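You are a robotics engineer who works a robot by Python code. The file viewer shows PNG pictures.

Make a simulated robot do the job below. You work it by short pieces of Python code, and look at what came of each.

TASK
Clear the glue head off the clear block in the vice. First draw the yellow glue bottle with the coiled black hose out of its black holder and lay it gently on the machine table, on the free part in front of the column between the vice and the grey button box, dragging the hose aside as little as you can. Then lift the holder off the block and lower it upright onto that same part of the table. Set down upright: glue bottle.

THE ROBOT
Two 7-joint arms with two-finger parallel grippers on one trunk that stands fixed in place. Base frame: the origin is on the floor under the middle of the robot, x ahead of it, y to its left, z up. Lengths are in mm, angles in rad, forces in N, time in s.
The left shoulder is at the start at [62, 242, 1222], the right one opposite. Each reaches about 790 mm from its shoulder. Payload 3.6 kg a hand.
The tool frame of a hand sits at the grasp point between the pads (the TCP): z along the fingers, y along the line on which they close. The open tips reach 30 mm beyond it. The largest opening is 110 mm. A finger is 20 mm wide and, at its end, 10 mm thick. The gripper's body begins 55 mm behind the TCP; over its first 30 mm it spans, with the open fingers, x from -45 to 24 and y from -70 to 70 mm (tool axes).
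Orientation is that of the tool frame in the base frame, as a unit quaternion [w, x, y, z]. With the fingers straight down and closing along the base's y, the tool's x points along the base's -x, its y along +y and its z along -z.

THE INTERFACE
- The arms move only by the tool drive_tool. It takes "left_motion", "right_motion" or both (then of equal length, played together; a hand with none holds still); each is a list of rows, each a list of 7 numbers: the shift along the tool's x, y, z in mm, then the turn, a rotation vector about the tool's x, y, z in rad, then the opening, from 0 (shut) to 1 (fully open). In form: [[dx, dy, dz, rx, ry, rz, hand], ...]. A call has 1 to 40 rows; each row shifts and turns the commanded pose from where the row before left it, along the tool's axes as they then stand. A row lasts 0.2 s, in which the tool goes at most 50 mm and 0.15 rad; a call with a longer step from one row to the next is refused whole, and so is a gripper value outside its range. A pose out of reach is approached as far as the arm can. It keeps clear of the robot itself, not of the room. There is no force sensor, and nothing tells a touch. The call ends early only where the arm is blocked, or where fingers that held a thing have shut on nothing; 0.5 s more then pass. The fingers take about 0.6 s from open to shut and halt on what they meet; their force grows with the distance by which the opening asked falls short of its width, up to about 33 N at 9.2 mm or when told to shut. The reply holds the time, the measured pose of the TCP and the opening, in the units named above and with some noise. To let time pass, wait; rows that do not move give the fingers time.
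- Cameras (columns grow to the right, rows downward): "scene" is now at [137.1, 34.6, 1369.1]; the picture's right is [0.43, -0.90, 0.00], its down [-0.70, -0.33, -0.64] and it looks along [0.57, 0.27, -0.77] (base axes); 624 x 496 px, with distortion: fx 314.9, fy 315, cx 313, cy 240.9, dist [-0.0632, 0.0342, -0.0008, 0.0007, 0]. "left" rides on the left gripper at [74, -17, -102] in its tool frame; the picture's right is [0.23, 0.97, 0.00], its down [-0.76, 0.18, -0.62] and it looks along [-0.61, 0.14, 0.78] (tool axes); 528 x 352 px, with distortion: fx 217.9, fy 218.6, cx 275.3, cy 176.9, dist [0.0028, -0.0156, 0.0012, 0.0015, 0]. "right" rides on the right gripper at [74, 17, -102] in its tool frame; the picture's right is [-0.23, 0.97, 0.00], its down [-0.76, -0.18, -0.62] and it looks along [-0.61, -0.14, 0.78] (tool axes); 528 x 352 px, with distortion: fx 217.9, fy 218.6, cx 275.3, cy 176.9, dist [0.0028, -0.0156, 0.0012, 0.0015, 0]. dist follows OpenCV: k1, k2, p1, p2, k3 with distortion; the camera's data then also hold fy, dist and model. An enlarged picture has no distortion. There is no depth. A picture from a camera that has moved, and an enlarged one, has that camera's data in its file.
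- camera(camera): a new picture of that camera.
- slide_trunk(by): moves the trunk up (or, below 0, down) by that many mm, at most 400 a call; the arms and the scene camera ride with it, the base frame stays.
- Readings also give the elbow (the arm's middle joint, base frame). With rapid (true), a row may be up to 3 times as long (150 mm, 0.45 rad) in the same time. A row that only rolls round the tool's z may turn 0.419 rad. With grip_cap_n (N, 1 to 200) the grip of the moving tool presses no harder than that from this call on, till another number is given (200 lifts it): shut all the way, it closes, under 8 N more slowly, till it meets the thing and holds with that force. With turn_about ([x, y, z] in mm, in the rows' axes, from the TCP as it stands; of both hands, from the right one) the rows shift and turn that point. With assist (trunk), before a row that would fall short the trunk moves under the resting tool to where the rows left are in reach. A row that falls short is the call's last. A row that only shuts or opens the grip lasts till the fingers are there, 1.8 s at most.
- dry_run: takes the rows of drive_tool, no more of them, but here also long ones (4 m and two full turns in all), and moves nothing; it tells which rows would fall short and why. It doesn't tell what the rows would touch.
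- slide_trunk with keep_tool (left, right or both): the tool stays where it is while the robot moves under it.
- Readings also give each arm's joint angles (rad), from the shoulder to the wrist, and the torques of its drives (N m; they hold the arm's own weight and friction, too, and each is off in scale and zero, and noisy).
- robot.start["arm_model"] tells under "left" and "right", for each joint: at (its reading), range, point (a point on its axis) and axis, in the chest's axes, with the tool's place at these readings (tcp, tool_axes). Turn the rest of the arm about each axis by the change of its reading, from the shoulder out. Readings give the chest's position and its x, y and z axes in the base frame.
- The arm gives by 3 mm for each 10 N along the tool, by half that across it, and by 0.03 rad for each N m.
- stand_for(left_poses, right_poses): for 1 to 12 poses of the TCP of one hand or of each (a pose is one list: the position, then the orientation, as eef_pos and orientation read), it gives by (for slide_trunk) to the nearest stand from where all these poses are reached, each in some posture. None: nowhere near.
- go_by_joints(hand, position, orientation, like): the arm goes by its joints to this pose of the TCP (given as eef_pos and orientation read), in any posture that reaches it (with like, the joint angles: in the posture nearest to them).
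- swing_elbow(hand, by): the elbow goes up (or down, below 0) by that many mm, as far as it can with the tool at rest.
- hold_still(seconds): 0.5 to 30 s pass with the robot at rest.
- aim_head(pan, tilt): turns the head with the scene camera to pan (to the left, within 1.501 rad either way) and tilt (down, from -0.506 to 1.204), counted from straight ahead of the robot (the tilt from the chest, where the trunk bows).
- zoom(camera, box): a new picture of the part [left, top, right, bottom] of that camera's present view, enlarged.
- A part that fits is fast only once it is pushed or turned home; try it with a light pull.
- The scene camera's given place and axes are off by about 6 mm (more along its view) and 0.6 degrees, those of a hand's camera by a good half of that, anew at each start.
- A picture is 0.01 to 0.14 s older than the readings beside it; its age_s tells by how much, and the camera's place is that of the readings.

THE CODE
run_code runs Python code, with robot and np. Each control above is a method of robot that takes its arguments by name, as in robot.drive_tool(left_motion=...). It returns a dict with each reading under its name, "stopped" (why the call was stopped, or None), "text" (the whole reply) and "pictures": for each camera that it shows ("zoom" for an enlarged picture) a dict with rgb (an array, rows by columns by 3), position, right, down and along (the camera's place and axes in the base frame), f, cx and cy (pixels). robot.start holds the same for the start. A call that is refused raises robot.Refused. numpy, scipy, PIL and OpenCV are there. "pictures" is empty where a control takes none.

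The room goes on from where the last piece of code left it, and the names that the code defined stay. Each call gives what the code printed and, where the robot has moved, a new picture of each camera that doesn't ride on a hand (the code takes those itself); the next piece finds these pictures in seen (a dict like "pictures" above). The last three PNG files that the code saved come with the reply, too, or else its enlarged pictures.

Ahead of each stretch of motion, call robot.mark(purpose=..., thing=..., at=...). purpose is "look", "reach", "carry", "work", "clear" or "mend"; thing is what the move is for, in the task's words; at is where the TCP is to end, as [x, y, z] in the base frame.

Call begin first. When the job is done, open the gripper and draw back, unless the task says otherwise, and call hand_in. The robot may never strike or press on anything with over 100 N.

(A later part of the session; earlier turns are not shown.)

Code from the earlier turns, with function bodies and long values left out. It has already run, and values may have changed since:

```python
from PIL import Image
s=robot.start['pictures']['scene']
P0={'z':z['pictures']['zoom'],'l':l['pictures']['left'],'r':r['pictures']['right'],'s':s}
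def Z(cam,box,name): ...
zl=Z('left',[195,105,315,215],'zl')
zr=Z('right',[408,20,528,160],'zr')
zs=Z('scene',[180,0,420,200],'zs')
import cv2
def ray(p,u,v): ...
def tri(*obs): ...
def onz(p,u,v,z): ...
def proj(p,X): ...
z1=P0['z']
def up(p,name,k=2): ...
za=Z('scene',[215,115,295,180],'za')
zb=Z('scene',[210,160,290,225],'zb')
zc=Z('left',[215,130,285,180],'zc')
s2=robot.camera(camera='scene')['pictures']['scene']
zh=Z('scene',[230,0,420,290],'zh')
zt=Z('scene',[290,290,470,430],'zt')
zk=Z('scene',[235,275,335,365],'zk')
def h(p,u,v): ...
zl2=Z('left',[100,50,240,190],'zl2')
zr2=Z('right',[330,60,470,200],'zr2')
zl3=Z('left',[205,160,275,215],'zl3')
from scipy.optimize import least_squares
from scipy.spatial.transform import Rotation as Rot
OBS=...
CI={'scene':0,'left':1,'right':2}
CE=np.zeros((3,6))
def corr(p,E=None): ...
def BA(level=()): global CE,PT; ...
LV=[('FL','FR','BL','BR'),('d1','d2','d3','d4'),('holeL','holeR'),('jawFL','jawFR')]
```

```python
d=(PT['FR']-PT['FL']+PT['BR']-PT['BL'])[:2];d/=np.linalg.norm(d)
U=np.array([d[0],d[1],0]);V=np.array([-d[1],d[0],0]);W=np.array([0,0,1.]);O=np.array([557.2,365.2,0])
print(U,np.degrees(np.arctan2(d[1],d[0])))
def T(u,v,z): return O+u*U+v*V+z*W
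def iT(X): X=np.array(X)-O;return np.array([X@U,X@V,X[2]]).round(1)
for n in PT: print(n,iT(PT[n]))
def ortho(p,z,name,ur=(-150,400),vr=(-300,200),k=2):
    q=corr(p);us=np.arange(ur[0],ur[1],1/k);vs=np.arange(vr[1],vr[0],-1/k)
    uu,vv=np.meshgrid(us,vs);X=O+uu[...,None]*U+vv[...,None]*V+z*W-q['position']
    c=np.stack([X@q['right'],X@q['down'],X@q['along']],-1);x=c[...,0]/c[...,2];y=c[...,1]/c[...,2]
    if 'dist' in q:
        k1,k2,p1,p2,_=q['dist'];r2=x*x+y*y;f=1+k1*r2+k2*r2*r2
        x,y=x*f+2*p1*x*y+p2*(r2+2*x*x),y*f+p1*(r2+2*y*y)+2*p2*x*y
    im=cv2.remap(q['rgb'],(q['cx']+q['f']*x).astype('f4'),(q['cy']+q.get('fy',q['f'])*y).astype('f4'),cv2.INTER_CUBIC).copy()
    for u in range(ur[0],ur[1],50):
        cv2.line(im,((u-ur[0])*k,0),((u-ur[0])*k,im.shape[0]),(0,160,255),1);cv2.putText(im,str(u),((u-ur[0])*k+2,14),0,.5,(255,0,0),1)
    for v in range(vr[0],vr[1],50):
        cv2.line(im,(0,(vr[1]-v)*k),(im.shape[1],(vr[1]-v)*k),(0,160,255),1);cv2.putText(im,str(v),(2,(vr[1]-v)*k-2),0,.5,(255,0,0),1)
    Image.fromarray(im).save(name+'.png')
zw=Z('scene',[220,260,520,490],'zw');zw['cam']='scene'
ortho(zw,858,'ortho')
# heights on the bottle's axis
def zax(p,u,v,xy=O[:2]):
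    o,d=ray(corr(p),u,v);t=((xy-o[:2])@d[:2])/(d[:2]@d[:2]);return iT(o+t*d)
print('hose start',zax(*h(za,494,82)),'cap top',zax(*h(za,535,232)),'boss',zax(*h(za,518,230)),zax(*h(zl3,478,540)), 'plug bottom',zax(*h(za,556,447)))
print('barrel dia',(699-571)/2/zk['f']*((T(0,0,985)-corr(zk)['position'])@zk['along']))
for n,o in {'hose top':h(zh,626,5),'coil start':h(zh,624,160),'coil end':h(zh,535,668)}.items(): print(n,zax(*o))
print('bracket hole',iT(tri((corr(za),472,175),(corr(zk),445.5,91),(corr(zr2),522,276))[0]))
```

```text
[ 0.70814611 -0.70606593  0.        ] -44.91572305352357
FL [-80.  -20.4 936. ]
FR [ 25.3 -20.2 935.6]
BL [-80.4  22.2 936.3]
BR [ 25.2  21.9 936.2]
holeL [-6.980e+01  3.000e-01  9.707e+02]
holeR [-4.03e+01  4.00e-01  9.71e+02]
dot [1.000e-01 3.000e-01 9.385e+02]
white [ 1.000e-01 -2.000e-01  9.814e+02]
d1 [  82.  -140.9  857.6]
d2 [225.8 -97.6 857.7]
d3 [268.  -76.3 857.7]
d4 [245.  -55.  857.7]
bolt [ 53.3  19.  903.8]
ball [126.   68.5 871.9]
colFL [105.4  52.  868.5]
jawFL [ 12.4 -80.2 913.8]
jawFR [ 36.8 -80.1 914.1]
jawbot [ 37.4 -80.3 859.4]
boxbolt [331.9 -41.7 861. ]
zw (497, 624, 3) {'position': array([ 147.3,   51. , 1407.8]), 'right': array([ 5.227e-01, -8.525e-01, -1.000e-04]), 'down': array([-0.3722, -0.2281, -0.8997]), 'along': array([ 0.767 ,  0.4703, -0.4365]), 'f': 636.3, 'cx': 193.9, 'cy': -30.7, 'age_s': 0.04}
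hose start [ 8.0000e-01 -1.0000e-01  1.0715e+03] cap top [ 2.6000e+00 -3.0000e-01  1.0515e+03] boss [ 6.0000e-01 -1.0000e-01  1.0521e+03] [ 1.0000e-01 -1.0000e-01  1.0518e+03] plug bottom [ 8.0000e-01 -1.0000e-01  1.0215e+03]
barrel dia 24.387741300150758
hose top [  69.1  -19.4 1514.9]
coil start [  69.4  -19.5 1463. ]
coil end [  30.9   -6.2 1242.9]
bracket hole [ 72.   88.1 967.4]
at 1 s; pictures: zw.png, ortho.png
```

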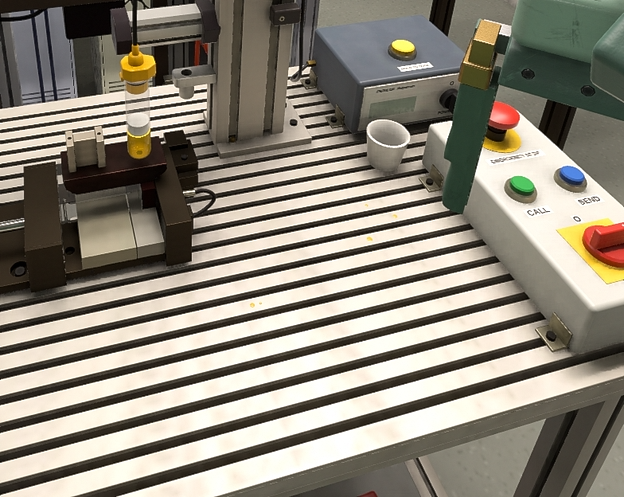

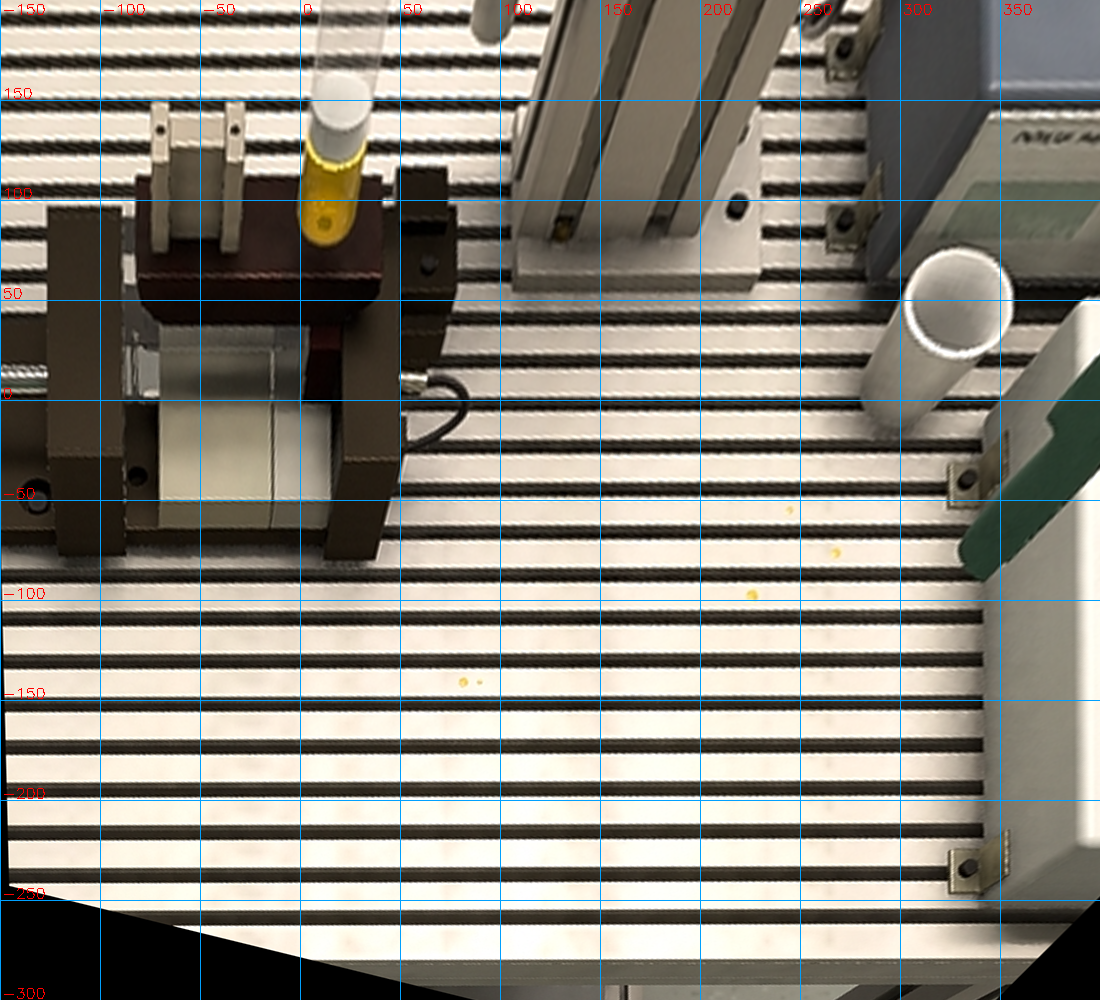

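```python
from scipy.spatial.transform import Slerp
from scipy.interpolate import PchipInterpolator
print('coil end',iT(tri((corr(zs),193,12),h(corr(zh),535,668))[0]))
def Rq(q): return Rot.from_quat([q[1],q[2],q[3],q[0]])
def qR(R): x,y,z,w=R.as_quat();return [w,x,y,z]
def ori(yaw,pitch):
    # fingers head toward yaw (deg, base), pitch deg below level; 90 = straight down
    return Rot.from_euler('z',yaw,degrees=True)*Rot.from_euler('y',90+pitch,degrees=True)
YV=np.degrees(np.arctan2(V[1],V[0]))
last=robot.camera(camera='left')
print([k for k in last])
cmd=[np.array(robot.start['left_eef_pos']),Rq(robot.start['left_orientation']),1.0]
def plan(wps,speed=35,turn=0.11,start=None,nmin=2):
    st=start or cmd;pts=[st]+[list(w) for w in wps]
    P=np.array([p[0] for p in pts],float);Rs=[p[1] for p in pts];G=np.array([p[2] for p in pts],float)
    c=[max(np.linalg.norm(P[i+1]-P[i])/speed,(Rs[i].inv()*Rs[i+1]).magnitude()/turn,0.3) for i in range(len(pts)-1)]
    t=np.r_[0,np.cumsum(c)];n=max(nmin,int(np.ceil(t[-1]))+1)
    w=np.minimum(np.minimum(np.arange(n)+1,n-np.arange(n))/2.5,1);s=np.cumsum(w)/w.sum()*t[-1];s[-1]=t[-1]
    Pi=PchipInterpolator(t,np.array([[(p-O)@U,(p-O)@V,p[2]] for p in P]))(s);Ri=Slerp(t,Rot.concatenate(Rs))(s);Gi=np.interp(s,t,G)
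    rows=[];p,R=P[0],Rs[0]
    for i in range(n):
        pn=T(*Pi[i]);rows.append([float(x) for x in (*R.inv().apply(pn-p),*(R.inv()*Ri[i]).as_rotvec(),Gi[i])]);p,R=pn,Ri[i]
    return rows
def show(r):
    R=Rq(r['left_orientation'])
    print('stopped',r['stopped'],'t',r['time_s'],'tcp',r['left_eef_pos'],'uvz',iT(r['left_eef_pos']),'err',(np.array(r['left_eef_pos'])-cmd[0]).round(1),(R*cmd[1].inv()).as_rotvec().round(3),'w',r['left_width'])
    print(' q',r['left_joint angles'],'tau',r['left_joint torques'],'elbow',r['left_elbow'],'chest',r['chest position'])
def go(wps,speed=35,turn=0.11,nmin=2,**kw):
    global cmd,last
    rows=plan(wps,speed,turn,nmin=nmin);last=robot.drive_tool(left_motion=rows,**kw)
    cmd=[np.array(wps[-1][0],float),wps[-1][1],wps[-1][2]];show(last);return last
for yaw in (YV,25):
  for pit in (40,):
    Rg=ori(yaw,pit);a=Rg.apply([0,0,1])
    G=T(0,0,1005)-19*a
    rows=plan([(G-60*a,Rg,.55),(G,Rg,.55),(G+40*W,Rg,.55),(G+40*W+130*U-45*V,Rg,.55),(G-80*W+130*U-45*V,Rg,.55)])
    print(yaw,pit,len(rows),robot.dry_run(left_motion=rows)['text'])
```

```text
coil end [  26.7  -34.5 1252.1]
['stopped', 'text', 'taken', 'pictures']
45.08427694647643 40 22 left hand would fall short: row 17, 18, 19, 20, 21, 22 (row 17: joint 1, 2 at its end (1 is at the shoulder); short by 31.0 mm and 0.0 rad; another posture of the arm reaches the last pose; with assist the robot looks for a place from which the rows are in reach)
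25 40 21 left hand would fall short: row 19, 20, 21 (row 19: joint 1, 2 at its end (1 is at the shoulder); short by 40.0 mm and 0.0 rad; another posture of the arm reaches the last pose; with assist the robot looks for a place from which the rows are in reach)
at 1 s; pictures: scene
```

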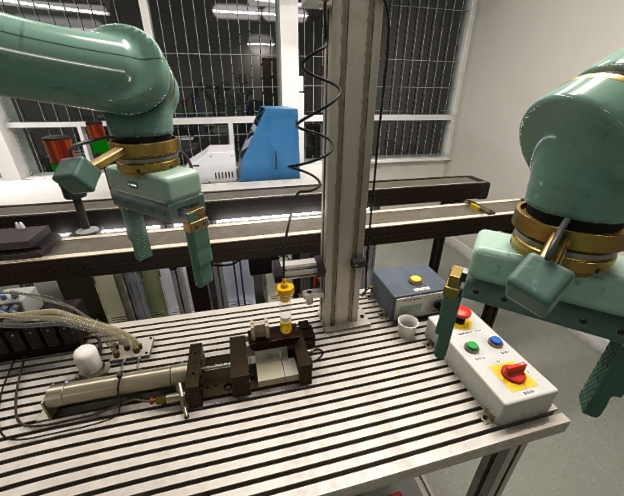

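```python
AM=robot.start['arm_model']['left'];RG=np.array(AM['range'])
CP=np.array(robot.start['chest position']);CA=np.array(robot.start['chest axes']).T
def fk(q,full=False,cp=None):
    R=np.eye(3);t=np.zeros(3);pts=[]
    for i in range(7):
        p=np.array(AM['point'][i]);a=np.array(AM['axis'][i]);a=a/np.linalg.norm(a)
        pts.append(R@p+t)
        Ri=Rot.from_rotvec(a*(q[i]-AM['at'][i])).as_matrix();t=t+R@(p-Ri@p);R=R@Ri
    c=CP if cp is None else cp
    X=c+CA@(R@np.array(AM['tcp'])+t);Rt=CA@R@np.array(AM['tool_axes']).T
    return (X,Rt,[c+CA@p for p in pts]) if full else (X,Rt)
def ik(X,R,q0,w=0.02):
    def res(q):
        x,r=fk(q);return np.r_[(x-X)/100,Rot.from_matrix(r@R.as_matrix().T).as_rotvec()*2,w*(q-q0)]
    o=least_squares(res,np.clip(q0,RG[:,0]+1e-3,RG[:,1]-1e-3),bounds=(RG[:,0],RG[:,1]),max_nfev=40)
    return o.x,np.linalg.norm(o.fun[:6])
q0=np.array(robot.start['left_joint angles']);print(fk(q0,True))
Rg=ori(YV,40);a=Rg.apply([0,0,1]);G=T(0,0,1005)-19*a
rng=np.random.default_rng(0);sol=[]
for i in range(25):
    q,e=ik(G-60*a,Rg,rng.uniform(RG[:,0],RG[:,1]),0.005)
    if e<.02: sol.append(q)
for q in sorted(sol,key=lambda q:np.abs(q-q0).sum()): print(q.round(2),fk(q,True)[2][3].round(),np.minimum(q-RG[:,0],RG[:,1]-q).min().round(2))
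```

```text
(array([ 345.872012  ,  383.07158748, 1225.21140575]), array([[-1.00002485e+00,  8.58816507e-05,  5.85387238e-04],
       [ 9.66125468e-05,  1.00000057e+00,  5.71221904e-04],
       [-5.84719227e-04,  5.95681444e-04, -1.00002440e+00]]), [array([  62.39136,  172.90004, 1221.90578]), array([  62.40308924,  240.90006   , 1221.99148949]), array([  55.9066224 ,  308.5810075 , 1286.31825867]), array([  69.33186718,  465.02631818, 1440.86545535]), array([ 164.90792886,  451.36933843, 1446.18511522]), array([ 345.78689061,  382.97708761, 1415.22404221]), array([ 345.74771201,  382.97552036, 1360.15105405])])
[-0.79  2.57  0.55  2.09  1.46 -1.55  2.8 ] [ 290.  398. 1370.] 0.0
[-1.15  2.29  1.05  2.09  1.48 -1.99  2.75] [ 281.  459. 1275.] 0.0
[ 0.73  0.52 -0.48  2.09  1.15 -2.81  2.3 ] [ 243.  384. 1010.] 0.05
[ 0.95  0.76 -0.82  2.09  1.41 -2.73  2.59] [ 255.  440. 1076.] 0.13
[ 2.08  0.81 -2.2   2.09  1.47 -1.91  2.76] [ 283.  451. 1294.] 0.25
[ 0.59  0.12 -0.16  2.09  1.67  2.46  2.78] [230. 274. 959.] 0.23
[ 1.49  0.92 -1.49  2.09  2.86  2.35 -2.19] [ 271.  472. 1184.] 0.0
[ 1.06  0.82 -0.95  2.09  2.36  2.66 -2.73] [ 259.  452. 1100.] 0.21
[-0.78  2.57  0.55  2.09 -2.59  1.55 -1.25] [ 290.  398. 1370.] 0.0
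[ 2.19  0.74 -2.36  2.09 -2.78  1.79 -1.48] [ 286.  436. 1323.] 0.08
[ 2.12  0.79 -2.25  2.09 -2.86  1.87 -1.58] [ 284.  447. 1303.] 0.0
at 1 s; pictures: none, as the robot has not moved
```

```python
def ikm(X,R,q0,cp):
    def res(q):
        x,r=fk(q,cp=cp);m=np.minimum(q-RG[:,0],RG[:,1]-q)
        return np.r_[(x-X)/50,Rot.from_matrix(r@R.as_matrix().T).as_rotvec()*4,.05*(q-q0),.1*np.maximum(0,.3-m)]
    o=least_squares(res,np.clip(q0,RG[:,0]+1e-3,RG[:,1]-1e-3),bounds=(RG[:,0],RG[:,1]),max_nfev=25)
    return o.x,np.linalg.norm(o.fun[:6])
def job(yaw,pit=40):
    Rg=ori(yaw,pit);a=Rg.apply([0,0,1]);G=T(0,0,1005)-19*a;D=130*U-45*V
    return [('pre',G-60*a,Rg),('g',G,Rg),('up',G+40*W,Rg),('over',G+40*W+D,Rg),('set',G-80*W+D,Rg),('lay',T(130,-30,890),ori(yaw,pit+85)),('hold',T(-30,0,948),ori(YV-90,90)),('hset',T(200,-150,895),ori(YV-90,90))]
for dz,qs in ((0,q0),(-120,q0),(0,np.array([1.8,.85,-1.9,2.09,1.47,-2.1,2.76]))):
  for yaw in (YV,10):
    q=qs.copy();print('dz',dz,'yaw',yaw)
    for n,X,R in job(yaw):
        q,e=ikm(X,R,q,CP+dz*W);print('  ',n,q.round(2),round(e,3),np.minimum(q-RG[:,0],RG[:,1]-q).min().round(2),fk(q,True,CP+dz*W)[2][3].round())
print(robot.stand_for(left_poses=[[*map(float,X),*map(float,qR(R))] for n,X,R in job(20)])['text'])
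```

```text
dz 0 yaw 45.08427694647643
   pre [-0.83  2.5   0.62  2.09  1.46 -1.63  2.79] 0.003 0.06 [ 288.  413. 1354.]
   g [-0.98  2.44  0.65  1.93  1.31 -1.54  2.67] 0.001 0.12 [ 296.  428. 1315.]
   up [-0.92  2.39  0.71  1.96  1.39 -1.61  2.6 ] 0.0 0.17 [ 281.  440. 1327.]
   over [-1.15  2.57  1.07  1.76  1.47 -1.73  2.57] 0.641 0.0 [ 330.  389. 1291.]
   set [-1.15  2.57  0.77  1.8   1.21 -1.3   2.62] 1.5 0.0 [ 329.  394. 1283.]
   lay [-1.15  2.57  0.6   1.29  2.86 -1.02  1.23] 2.427 0.0 [ 328.  397. 1280.]
   hold [-1.09  2.38  0.63  1.37  2.36 -1.16 -0.13] 0.001 0.06 [ 293.  444. 1285.]
   hset [-1.15  2.57  0.81  1.67  1.96 -0.79  0.38] 2.269 0.0 [ 329.  393. 1284.]
dz 0 yaw 10
   pre [-0.68  1.97  0.5   2.26  0.89 -1.12  1.94] 0.004 0.25 [ 175.  523. 1297.]
   g [-0.87  2.1   0.55  2.06  0.75 -0.96  2.02] 0.0 0.28 [ 219.  502. 1295.]
   up [-0.73  2.09  0.52  2.09  0.9  -0.97  1.91] 0.0 0.42 [ 205.  504. 1314.]
   over [-0.97  2.51  0.78  1.88  1.07 -1.11  2.13] 0.001 0.06 [ 305.  410. 1326.]
   set [-1.15  2.57  0.63  1.81  0.72 -0.95  2.37] 0.433 0.0 [ 328.  397. 1280.]
   lay [-1.15  2.57  0.65  1.28  2.74 -1.22  0.82] 2.897 0.0 [ 328.  396. 1281.]
   hold [-1.09  2.38  0.63  1.37  2.35 -1.17 -0.13] 0.001 0.06 [ 293.  444. 1284.]
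   hset [-1.15  2.57  0.81  1.67  1.96 -0.79  0.38] 2.269 0.0 [ 329.  393. 1284.]
dz -120 yaw 45.08427694647643
   pre [-0.47  2.55  0.58  2.07  1.75 -1.55  2.51] 0.003 0.02 [ 231.  403. 1311.]
   g [-0.68  2.41  0.67  1.96  1.58 -1.6   2.46] 0.0 0.15 [ 253.  435. 1257.]
   up [-0.66  2.37  0.78  1.93  1.68 -1.7   2.38] 0.0 0.2 [ 243.  444. 1258.]
   over [-1.15  2.57  1.4   1.67  1.7  -2.13  2.51] 0.339 0.0 [ 329.  387. 1180.]
   set [-1.15  2.57  1.07  1.76  1.47 -1.73  2.57] 0.641 0.0 [ 330.  389. 1171.]
   lay [-1.15  2.57  0.87  1.11  2.86 -1.47  1.49] 1.7 0.0 [ 329.  392. 1166.]
   hold [-0.98  2.26  0.93  1.4   2.41 -1.64  0.09] 0.001 0.17 [ 262.  468. 1185.]
   hset [-1.15  2.57  1.1   1.58  2.14 -1.22  0.47] 1.473 0.0 [ 330.  389. 1171.]
dz -120 yaw 10
   pre [-0.24  2.03  0.44  2.24  1.38 -1.15  1.67] 0.003 0.27 [ 139.  515. 1233.]
   g [-0.47  2.11  0.49  2.09  1.21 -0.99  1.7 ] 0.0 0.43 [ 179.  502. 1230.]
   up [-0.38  2.13  0.5   2.06  1.37 -1.02  1.59] 0.0 0.44 [ 168.  499. 1245.]
   over [-0.71  2.49  0.83  1.86  1.44 -1.14  1.85] 0.001 0.08 [ 268.  413. 1264.]
   set [-1.    2.48  0.82  1.88  1.08 -1.14  2.1 ] 0.001 0.08 [ 305.  415. 1198.]
   lay [-1.15  2.57  0.91  1.11  2.84 -1.69  1.05] 2.197 0.0 [ 330.  392. 1166.]
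   hold [-0.98  2.26  0.93  1.4   2.41 -1.64  0.09] 0.001 0.17 [ 262.  468. 1185.]
   hset [-1.15  2.57  1.1   1.58  2.14 -1.22  0.47] 1.473 0.0 [ 330.  389. 1171.]
dz 0 yaw 45.08427694647643
   pre [ 1.83  0.9  -1.89  2.09  1.48 -2.12  2.73] 0.0 0.27 [ 278.  467. 1243.]
   g [ 1.74  0.91 -1.91  1.93  1.26 -1.89  2.55] 0.001 0.45 [ 275.  471. 1224.]
   up [ 1.82  0.93 -1.88  1.95  1.36 -1.95  2.52] 0.0 0.48 [ 270.  475. 1241.]
   over [ 1.79  0.49 -1.85  1.61  1.51 -2.03  2.62] 0.001 0.38 [ 350.  364. 1243.]
   set [ 1.58  0.43 -1.94  1.47  1.25 -1.83  2.65] 0.0 0.35 [ 355.  345. 1179.]
   lay [ 1.41  0.23 -1.36  0.2   2.42 -1.97  1.39] 1.013 0.16 [ 362.  283. 1142.]
   hold [ 1.27  0.92 -1.19  1.36  1.93 -1.9   0.23] 0.002 0.93 [ 260.  472. 1147.]
   hset [ 1.33  0.22 -1.32  0.94  1.75 -1.8   0.47] 0.001 0.62 [ 356.  280. 1119.]
dz 0 yaw 10
   pre [ 1.83  1.34 -1.9   2.26  0.98 -1.31  1.75] 0.002 0.25 [ 160.  538. 1227.]
   g [ 1.75  1.22 -1.92  2.06  0.86 -1.15  1.74] 0.0 0.46 [ 194.  525. 1220.]
   up [ 1.83  1.25 -1.89  2.09  1.   -1.21  1.67] 0.0 0.43 [ 188.  528. 1231.]
   over [ 1.8   0.8  -1.85  1.88  1.08 -1.4   1.92] 0.001 0.63 [ 298.  446. 1240.]
   set [ 1.55  0.73 -1.92  1.75  0.76 -1.26  2.05] 0.001 0.65 [ 309.  430. 1179.]
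   lay [ 1.47  0.14 -1.84  0.19  2.62 -2.05  0.92] 1.378 0.16 [ 366.  255. 1147.]
   hold [ 1.53  0.95 -1.6   1.36  2.02 -1.68  0.15] 0.002 0.84 [ 266.  477. 1189.]
   hset [ 1.47  0.23 -1.65  0.94  1.95 -1.6   0.42] 0.001 0.63 [ 365.  283. 1153.]
by: -300.0
at 1 s; pictures: scene
```

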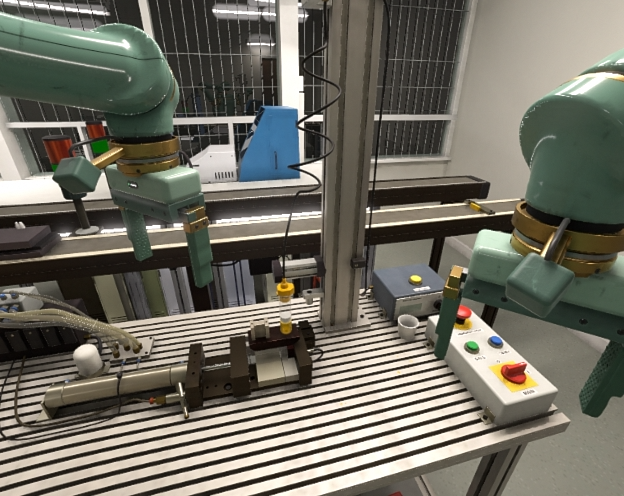

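```python
YAW,PIT=15,32
Rg=ori(YAW,PIT);a=Rg.apply([0,0,1]);G=T(0,0,1005)-19*a;PRE=G-60*a
for seed in ([1.83,1.34,-1.9,2.26,.98,-1.31,1.75],[1.2,1.25,-1.2,2.26,.98,-1.5,1.75],[.7,1.1,-.7,2.26,.98,-1.5,1.75]):
    qp,e=ikm(PRE,Rg,np.array(seed),CP);print(qp.round(2),e)
    for t in np.linspace(0,1,9):
        X,R,pts=fk(q0+(qp-q0)*t,True);print('  ',iT(X),iT(X+30*R[:,2]),R[:,2].round(2),pts[3].round())
    q=qp
    for n,X,R in job(YAW,PIT):
        if n=='lay': R=ori(80,PIT+85)
        q,e=ikm(X,R,q,CP);print('      ',n,q.round(2),round(e,3),np.minimum(q-RG[:,0],RG[:,1]-q).min().round(2),fk(q,True)[2][3].round())
```

```text
[ 1.74  1.3  -1.92  2.33  0.74 -1.46  2.05] 0.0007576870268996325
   [-162.3 -136.6 1225.2] [-162.3 -136.5 1195.2] [ 0.  0. -1.] [  69.  465. 1441.]
   [-219.7  -95.3 1191.9] [-219.8  -92.1 1162.1] [ 0.07  0.08 -0.99] [  38.  495. 1403.]
   [-256.   -68.4 1147.2] [-256.5  -62.8 1117.7] [ 0.12  0.14 -0.98] [  21.  520. 1359.]
   [-265.4  -50.7 1099.4] [-266.1  -42.9 1070.4] [ 0.17  0.2  -0.96] [  20.  538. 1312.]
   [-248.1  -38.9 1057.7] [-248.3  -28.4 1029.6] [ 0.24  0.25 -0.94] [  33.  549. 1270.]
   [-208.4  -31.9 1029.6] [-207.2  -18.2 1003. ] [ 0.35  0.3  -0.89] [  60.  554. 1237.]
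   [-153.7  -31.3 1019. ] [-149.8  -14.   994.8] [ 0.5   0.32 -0.81] [  95.  552. 1216.]
   [ -92.5  -39.3 1026. ] [ -84.7  -19.  1005.4] [ 0.66  0.29 -0.69] [ 134.  546. 1209.]
   [ -33.6  -58.  1046.9] [ -20.8  -35.9 1031. ] [ 0.82  0.22 -0.53] [ 173.  534. 1218.]
       pre [ 1.74  1.3  -1.92  2.33  0.74 -1.46  2.05] 0.0 0.19 [ 173.  534. 1218.]
       g [ 1.68  1.2  -1.94  2.1   0.64 -1.29  2.02] 0.0 0.41 [ 202.  521. 1211.]
       up [ 1.77  1.23 -1.9   2.14  0.78 -1.33  1.94] 0.0 0.37 [ 194.  525. 1224.]
       over [ 1.73  0.77 -1.84  1.92  0.93 -1.56  2.15] 0.001 0.59 [ 305.  439. 1225.]
       set [ 1.5   0.69 -1.94  1.75  0.63 -1.44  2.29] 0.0 0.63 [ 314.  418. 1165.]
       lay [ 1.35  0.24 -0.89  0.22  1.94 -1.78  1.82] 0.116 0.18 [ 359.  293. 1136.]
       hold [ 1.06  0.83 -0.82  1.37  1.86 -2.14  0.3 ] 0.002 0.72 [ 257.  457. 1106.]
       hset [ 1.2   0.16 -1.02  0.94  1.57 -1.98  0.49] 0.001 0.56 [ 345.  267. 1089.]
[ 1.12  1.3  -1.23  2.33  0.76 -1.53  1.9 ] 0.0005311580513563772
   [-162.3 -136.6 1225.2] [-162.3 -136.5 1195.2] [ 0.  0. -1.] [  69.  465. 1441.]
   [-204.6  -98.  1192.2] [-205.3  -94.8 1162.4] [ 0.06  0.09 -0.99] [  52.  494. 1407.]
   [-232.4  -69.1 1153.8] [-233.6  -63.  1124.5] [ 0.11  0.17 -0.98] [  43.  518. 1368.]
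   [-241.8  -47.8 1114.4] [-243.3  -38.8 1085.8] [ 0.18  0.25 -0.95] [  43.  536. 1327.]
   [-231.4  -32.7 1078.7] [-232.3  -20.7 1051.2] [ 0.26  0.3  -0.92] [  51.  547. 1286.]
   [-201.8  -24.1 1051.2] [-201.1   -8.9 1025.3] [ 0.37  0.34 -0.86] [  69.  553. 1248.]
   [-155.6  -23.5 1035.5] [-152.    -5.3 1012. ] [ 0.51  0.35 -0.79] [  94.  553. 1215.]
   [ -97.4  -33.8 1034. ] [ -89.7  -13.  1013.7] [ 0.67  0.31 -0.68] [ 125.  546. 1189.]
   [ -33.6  -58.  1046.9] [ -20.8  -35.9 1031. ] [ 0.82  0.22 -0.53] [ 160.  534. 1171.]
       pre [ 1.12  1.3  -1.23  2.33  0.76 -1.53  1.9 ] 0.0 0.19 [ 160.  534. 1171.]
       g [ 1.11  1.2  -1.26  2.1   0.66 -1.36  1.81] 0.0 0.41 [ 183.  522. 1154.]
       up [ 1.18  1.22 -1.22  2.14  0.8  -1.43  1.76] 0.0 0.37 [ 183.  525. 1167.]
       over [ 1.26  0.77 -1.25  1.92  0.84 -1.74  1.89] 0.001 0.59 [ 289.  437. 1130.]
       set [ 1.1   0.72 -1.39  1.75  0.51 -1.5   1.97] 0.001 0.76 [ 277.  425. 1086.]
       lay [ 1.33  0.21 -0.57  0.21  1.64 -1.83  1.82] 0.115 0.18 [ 359.  292. 1136.]
       hold [ 0.94  0.73 -0.56  1.37  1.8  -2.34  0.35] 0.002 0.52 [ 258.  437. 1076.]
       hset [ 1.12  0.11 -0.82  0.94  1.43 -2.09  0.48] 0.001 0.51 [ 337.  253. 1072.]
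[ 0.66  1.2  -0.71  2.33  0.77 -1.6   1.75] 0.00041900574423017235
   [-162.3 -136.6 1225.2] [-162.3 -136.5 1195.2] [ 0.  0. -1.] [  69.  465. 1441.]
   [-192.4 -100.9 1190.1] [-193.1  -97.8 1160.3] [ 0.06  0.09 -0.99] [  63.  495. 1405.]
   [-210.4  -72.2 1152.7] [-211.5  -66.2 1123.3] [ 0.12  0.17 -0.98] [  61.  519. 1366.]
   [-214.1  -50.2 1115.8] [-215.   -41.2 1087.3] [ 0.19  0.24 -0.95] [  64.  537. 1323.]
   [-202.6  -34.8 1082.7] [-202.6  -22.6 1055.3] [ 0.29  0.29 -0.91] [  72.  549. 1280.]
   [-176.2  -26.6 1056.5] [-174.3  -11.2 1030.8] [ 0.41  0.32 -0.86] [  85.  553. 1237.]
   [-136.8  -26.7 1040.2] [-132.    -8.5 1016.9] [ 0.54  0.32 -0.78] [ 103.  550. 1195.]
   [ -87.7  -36.7 1036.4] [ -79.1  -16.1 1016.3] [ 0.68  0.28 -0.67] [ 124.  541. 1157.]
   [ -33.6  -58.  1046.9] [ -20.8  -35.9 1031. ] [ 0.82  0.22 -0.53] [ 149.  525. 1122.]
       pre [ 0.66  1.2  -0.71  2.33  0.77 -1.6   1.75] 0.0 0.19 [ 149.  525. 1122.]
       g [ 0.7   1.1  -0.76  2.1   0.66 -1.43  1.62] 0.0 0.41 [ 168.  509. 1100.]
       up [ 0.78  1.11 -0.72  2.14  0.8  -1.52  1.6 ] 0.0 0.37 [ 175.  512. 1113.]
       over [ 0.97  0.64 -0.86  1.92  0.73 -1.83  1.66] 0.001 0.59 [ 274.  409. 1063.]
       set [ 0.83  0.64 -1.02  1.75  0.41 -1.51  1.72] 0.001 0.76 [ 248.  407. 1032.]
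       lay [ 1.31  0.18 -0.23  0.21  1.33 -1.87  1.82] 0.115 0.18 [ 359.  291. 1136.]
       hold [ 0.87  0.61 -0.34  1.37  1.76 -2.55  0.41] 0.002 0.31 [ 261.  412. 1050.]
       hset [ 1.07  0.05 -0.66  0.94  1.31 -2.16  0.46] 0.001 0.45 [ 331.  239. 1061.]
at 1 s; pictures: none, as the robot has not moved
```

```python
PRE=T(-38,-66,1080);Rp=ori(YAW,42)
qp,e=ikm(PRE,Rp,np.array([.9,1.3,-.9,2.3,1.1,-1.55,1.7]),CP);print(qp.round(2),e)
for t in np.linspace(0,1,7):
    X,R,pts=fk(q0+(qp-q0)*t,True);print('  ',iT(X+30*R[:,2]-60*R[:,1]),iT(X+30*R[:,2]+60*R[:,1]))
robot.mark(purpose='reach',thing='yellow glue bottle',at=[float(x) for x in G])
last=robot.go_by_joints(hand='left',position=[float(x) for x in PRE],orientation=[float(x) for x in qR(Rp)],like=[float(x) for x in qp])
cmd=[PRE,Rp,1.0];show(last)
def C(cam,name=None):
    p=robot.camera(camera=cam)['pictures'][cam];p['cam']=cam
    if name: up(p,name)
    return p
def Z(cam,box,name=None):
    z=robot.zoom(camera=cam,box=[int(b) for b in box])['pictures']['zoom'];z['cam']=cam
    if name: up(z,name)
    return z
l1=C('left','l1')
```

```text
[ 1.01  1.25 -0.87  2.32  1.21 -1.75  1.77] 0.0005338917992833036
   [-119.9 -179.  1195.2] [-204.6  -94.  1195.2]
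   [-155.8 -133.4 1154. ] [-251.   -60.8 1161.6]
   [-168.7  -99.5 1108.8] [-270.2  -36.7 1121.2]
   [-154.5  -75.2 1068.4] [-259.4  -18.8 1082.9]
   [-113.6  -60.9 1042.2] [-220.    -7.1 1055.7]
   [ -50.6  -59.5 1037.9] [-157.    -4.7 1046.6]
   [  25.1  -76.8 1059.9] [ -78.7  -16.6 1059.9]
stopped None t 3.6 tcp [484.9, 344.8, 1079.6] uvz [ -36.8  -65.5 1079.6] err [ 1.2 -0.5 -0.4] [0.001 0.007 0.   ] w 110.0
 q [0.988, 1.236, -0.843, 2.316, 1.213, -1.77, 1.765] tau [7.18, 7.74, 5.67, 1.32, -0.82, -0.11, -0.15] elbow [168.3, 531.6, 1156.8] chest [41.3, 1.4, 1224.6]
at 4 s; pictures: scene, l1.png
```

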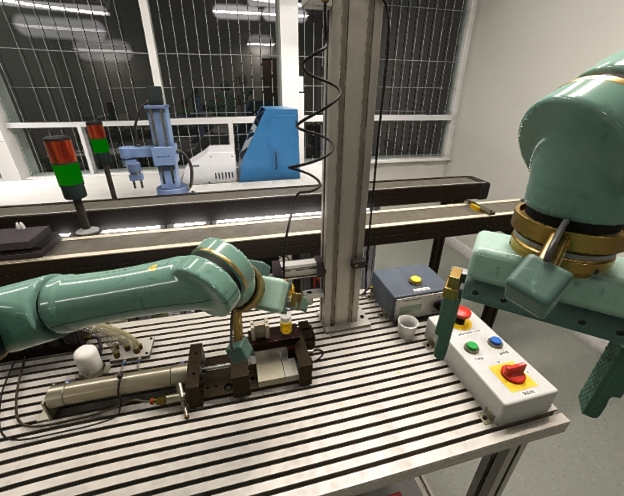

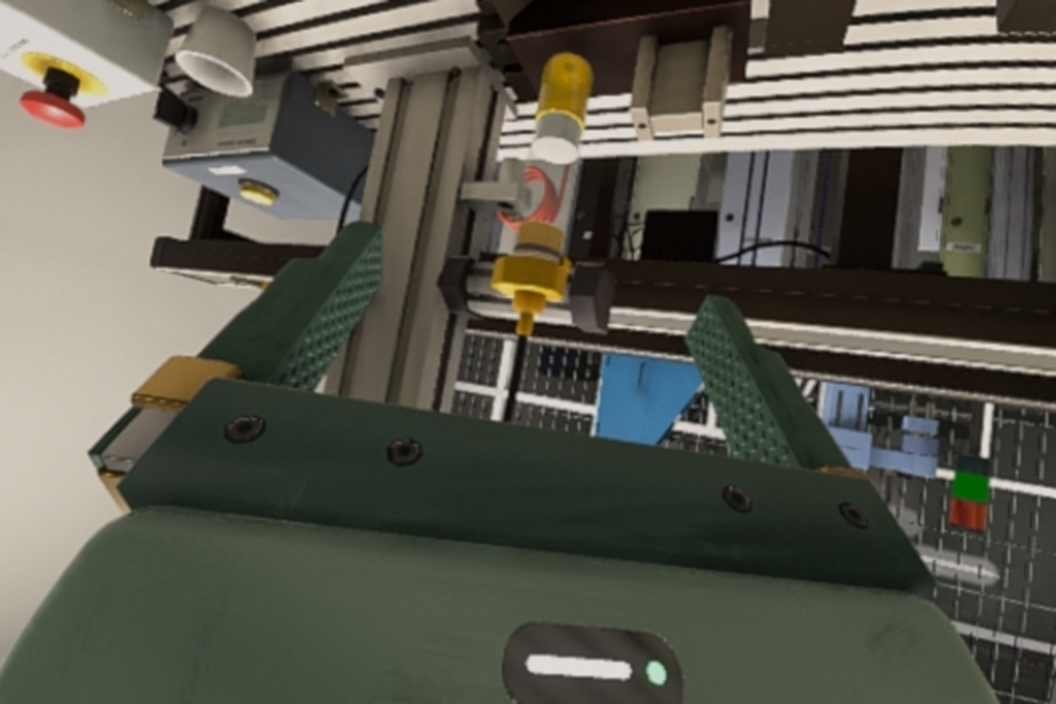

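```python
l1a=Z('left',[235,0,385,100],'l1a');l1b=Z('left',[195,70,345,170],'l1b')
for n in ('FL','FR','BL','holeL','holeR','dot','white','ball'): print(n,(proj(corr(l1a),PT[n])*2+.5).round())
print('hose start',(proj(corr(l1b),T(0,0,1071.5))*2+.5).round())
```

```text
FL [1010.    7.]
FR [149. 139.]
BL [983. 290.]
holeL [864. 436.]
holeR [621. 452.]
dot [368. 251.]
white [315. 538.]
ball [-34. 259.]
hose start [484. 691.]
at 4 s; pictures: l1a.png, l1b.png
```

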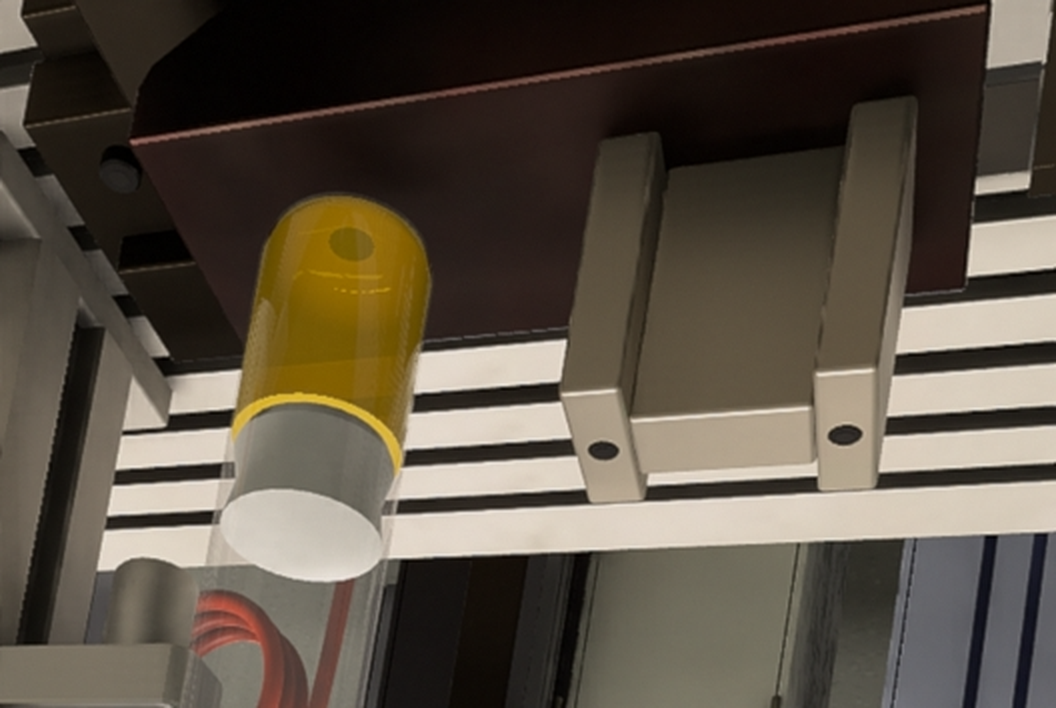

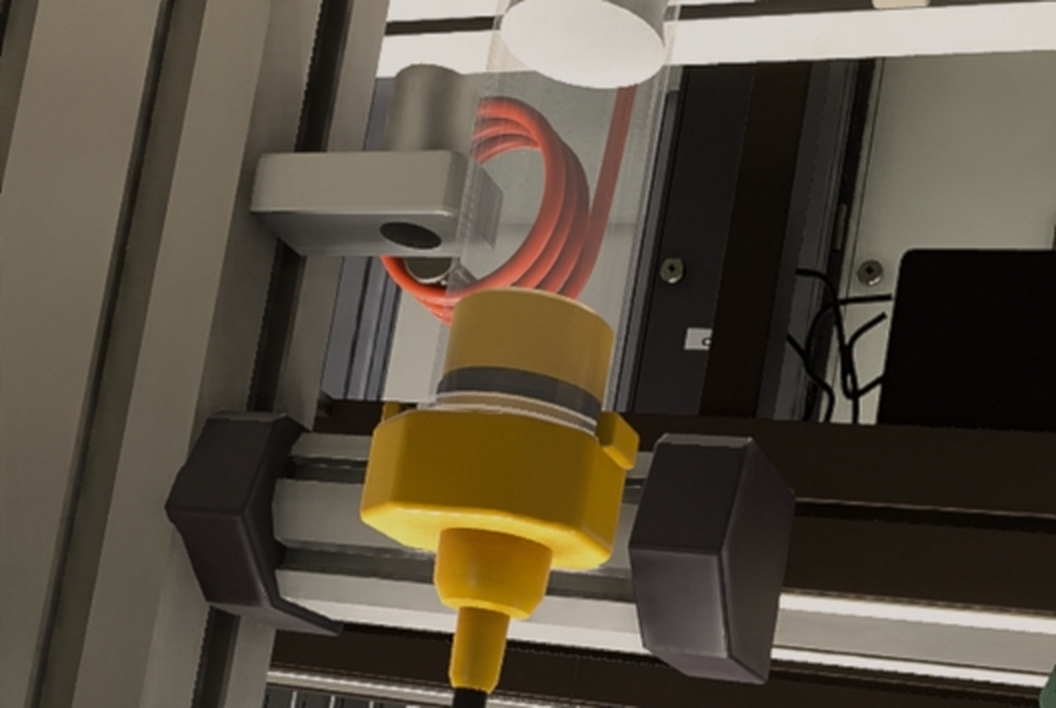

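```python
for n,uv in {'FL':(987,9),'FR':(132,142),'BL':(966,288),'holeL':(845,434),'holeR':(603,450),'white':(303,535),'bolt':(120,176)}.items(): OBS[n].append(h(l1a,*uv))
OBS['hose0']=[h(l1b,473,688),h(za,493,82),h(zk,617,36)]
OBS['brhole']=[h(l1b,410,236),h(za,945,351),h(zk,892,183)]
OBS['barc']=[h(l1b,723,551),h(za,354,100)]
OBS['dot'].append(h(l1a,351,244))
BA(LV)
for n in PT: print(n,iT(PT[n]))
```

```text
[[-1.6492e+00  3.0399e+00 -3.7890e+00 -1.4000e-03  1.0800e-02 -2.2000e-03]
 [ 2.2951e+00  4.2520e-01 -1.8007e+00 -4.3000e-03 -1.9000e-03 -5.0000e-04]
 [-2.6904e+00  1.7506e+00 -1.8605e+00 -5.0000e-04 -3.4000e-03  1.8000e-03]]
FL [488.2 406.8 936.6] [0.1, 0.2, 0.2, 0.4, 0.2]
FR [562.9 332.2 936.5] [0.3, 0.1, 0.4, 0.3, 0.3]
BL [518.1 437.2 936.9] [0.1, 0.0, 0.1, 0.0]
BR [592.7 362.2 936.9] [0.2, 0.2, 0.3]
holeL [510.1 414.3 971.4] [0.2, 0.1, 0.3, 0.2, 0.1]
holeR [531.  393.4 971.7] [0.1, 0.2, 0.1, 0.1, 0.2]
dot [559.4 364.5 939.1] [0.6, 0.3, 1.8, 0.4, 0.5]
white [559.2 364.4 982. ] [0.3, 0.1, 0.3, 0.2, 0.2]
d1 [517.3 206.5 858.6] [0.0, 0.0]
d2 [649.9 135.3 858.7] [0.1, 0.1]
d3 [694.8 120.5 858.7] [0.0, 0.0]
d4 [693.7 151.9 858.7] [0.3, 0.3]
bolt [610.2 339.8 905.2] [0.3, 0.3, 0.4, 0.5, 0.2]
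ball [696.6 323.2 873.4] [0.1, 0.2, 0.1, 0.3]
colFL [670.3 326.2 870. ] [0.1, 0.3, 0.2]
jawFL [511.2 298.9 914.4] [0.3, 0.1, 0.3]
jawFR [528.6 281.7 914.7] [0.4, 0.6, 0.2]
jawbot [528.9 281.2 860.1] [0.6, 0.6]
boxbolt [763.2  99.5 863.5] [0.4, 0.4]
hose0 [ 559.9  364.8 1072.1] [0.3, 0.1, 0.2]
brhole [668.  372.7 972.2] [0.2, 0.0, 0.2]
barc [ 601.3  420.4 1034.9] [0.2, 0.2]
FL [-78.3 -19.2 936.6]
FR [ 27.3 -19.3 936.5]
BL [-78.5  23.4 936.9]
BR [ 27.3  22.9 936.9]
holeL [-68.    1.5 971.4]
holeR [-38.5   1.4 971.7]
dot [  2.    1.  939.1]
white [2.00e+00 9.00e-01 9.82e+02]
d1 [  83.8 -140.5  858.6]
d2 [227.9 -97.4 858.7]
d3 [270.2 -76.1 858.7]
d4 [247.2 -54.7 858.7]
bolt [ 55.5  19.4 905.2]
ball [128.3  68.7 873.4]
colFL [107.6  52.2 870. ]
jawFL [ 14.2 -79.4 914.4]
jawFR [ 38.7 -79.3 914.7]
jawbot [ 39.3 -79.5 860.1]
boxbolt [333.5 -42.8 863.5]
hose0 [   2.2    1.6 1072.1]
brhole [ 73.1  83.5 972.2]
barc [  -7.7   70.3 1034.9]
at 4 s; pictures: none, as the robot has not moved
```

```python
B0=T(2.1,1.1,1005);G=B0-18*a
go([(G-28*a+3*W,Rg,.55),(G,Rg,.42)],speed=25,turn=.08)
l2=C('left','l2');r2=Z('right',[428,60,528,160],'r2')
```

```text
stopped None t 5.7 tcp [546.2, 359.1, 1014.7] uvz [  -3.5  -12.1 1014.7] err [ 1.5 -1.4  0.2] [ 0.002 -0.    -0.001] w 45.9
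 q [0.824, 1.124, -0.916, 2.086, 0.66, -1.412, 1.677] tau [8.68, 8.2, 5.76, 3.6, -0.75, -0.2, -0.11] elbow [172.7, 511.5, 1116.5] chest [41.5, 1.5, 1224.6]
at 6 s; pictures: scene, l2.png, r2.png
```

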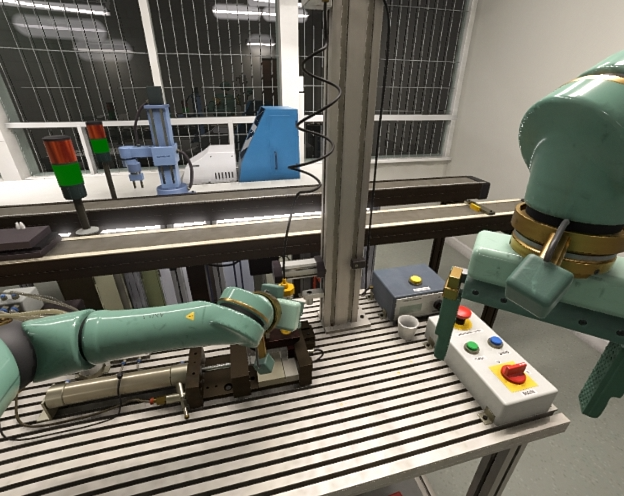

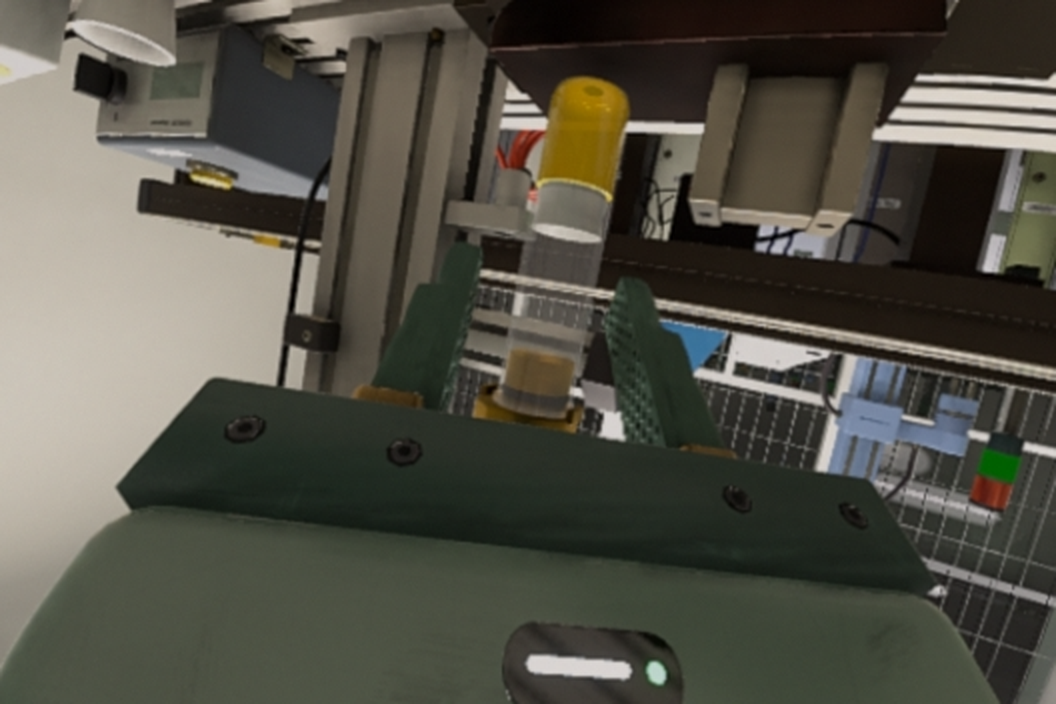

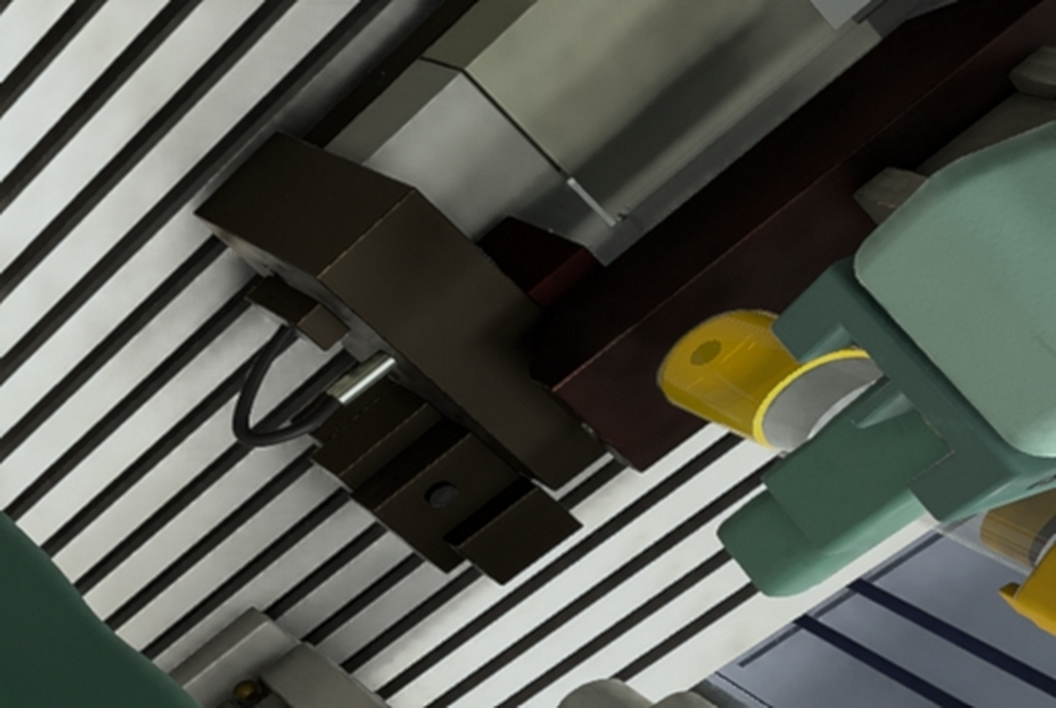

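```python
def tool(r=None):
    r=r or last;return np.array(r['left_eef_pos']),Rq(r['left_orientation'])
def totool(X,r=None):
    p,R=tool(r);return R.inv().apply(np.array(X)-p).round(1)
l2a=Z('left',[200,20,380,160],'l2a')
p,R=tool()
print(totool(B0))
for n,X in {'white':PT['white'],'dot':PT['dot'],'B0':B0,'tipA':p+R.apply([0,23,30]),'tipB':p+R.apply([0,-23,30])}.items(): print(n,(proj(corr(l2a),X)*2+.5).round())
```

```text
[ 0.7  1.8 17.2]
white [493. 497.]
dot [560. 146.]
B0 [458. 677.]
tipA [603. 660.]
tipB [279. 594.]
at 6 s; pictures: l2a.png
```

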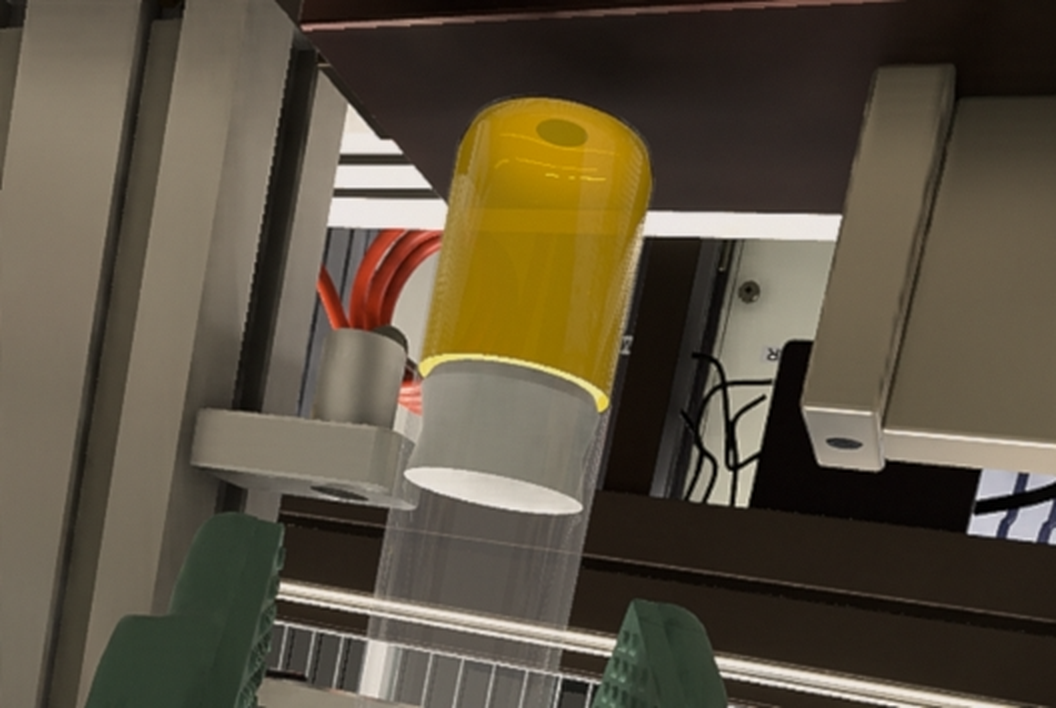

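```python
p,R=tool();cmd=[p,Rg,.42];G=p+Rg.apply([0,1.8,0])
last=robot.drive_tool(left_motion=[[0,1.8,0,0,0,0,.32],[0,0,0,0,0,0,0]],grip_cap_n=28);cmd=[G,Rg,0];show(last);gr=last
l3=Z('left',[200,20,380,160])
robot.mark(purpose='work',thing='yellow glue bottle',at=[float(x) for x in G+35*W])
go([(G+14*W,Rg,0)],speed=4)
l4=Z('left',[200,0,380,140],'l4');C('left','l4f');
```

```text
stopped None t 7.0 tcp [544.8, 361.1, 1014.9] uvz [  -5.9  -11.7 1014.9] err [-0.9  0.3  0.2] [ 0.001  0.002 -0.004] w 23.5
 q [0.824, 1.131, -0.913, 2.084, 0.663, -1.405, 1.672] tau [8.86, 7.73, 6.24, 3.03, -0.87, -0.13, -0.15] elbow [177.5, 514.0, 1119.6] chest [41.5, 1.5, 1224.6]
stopped None t 8.2 tcp [545.8, 362.8, 1030.0] uvz [  -6.4   -9.7 1030. ] err [0.1 2.  1.3] [-0.     0.002 -0.005] w 23.5
 q [0.845, 1.141, -0.895, 2.101, 0.714, -1.431, 1.66] tau [8.85, 7.7, 6.18, 3.07, -1.08, -0.25, -0.1] elbow [175.7, 516.3, 1123.0] chest [41.5, 1.5, 1224.6]
at 8 s; pictures: scene, l4.png, l4f.png
```

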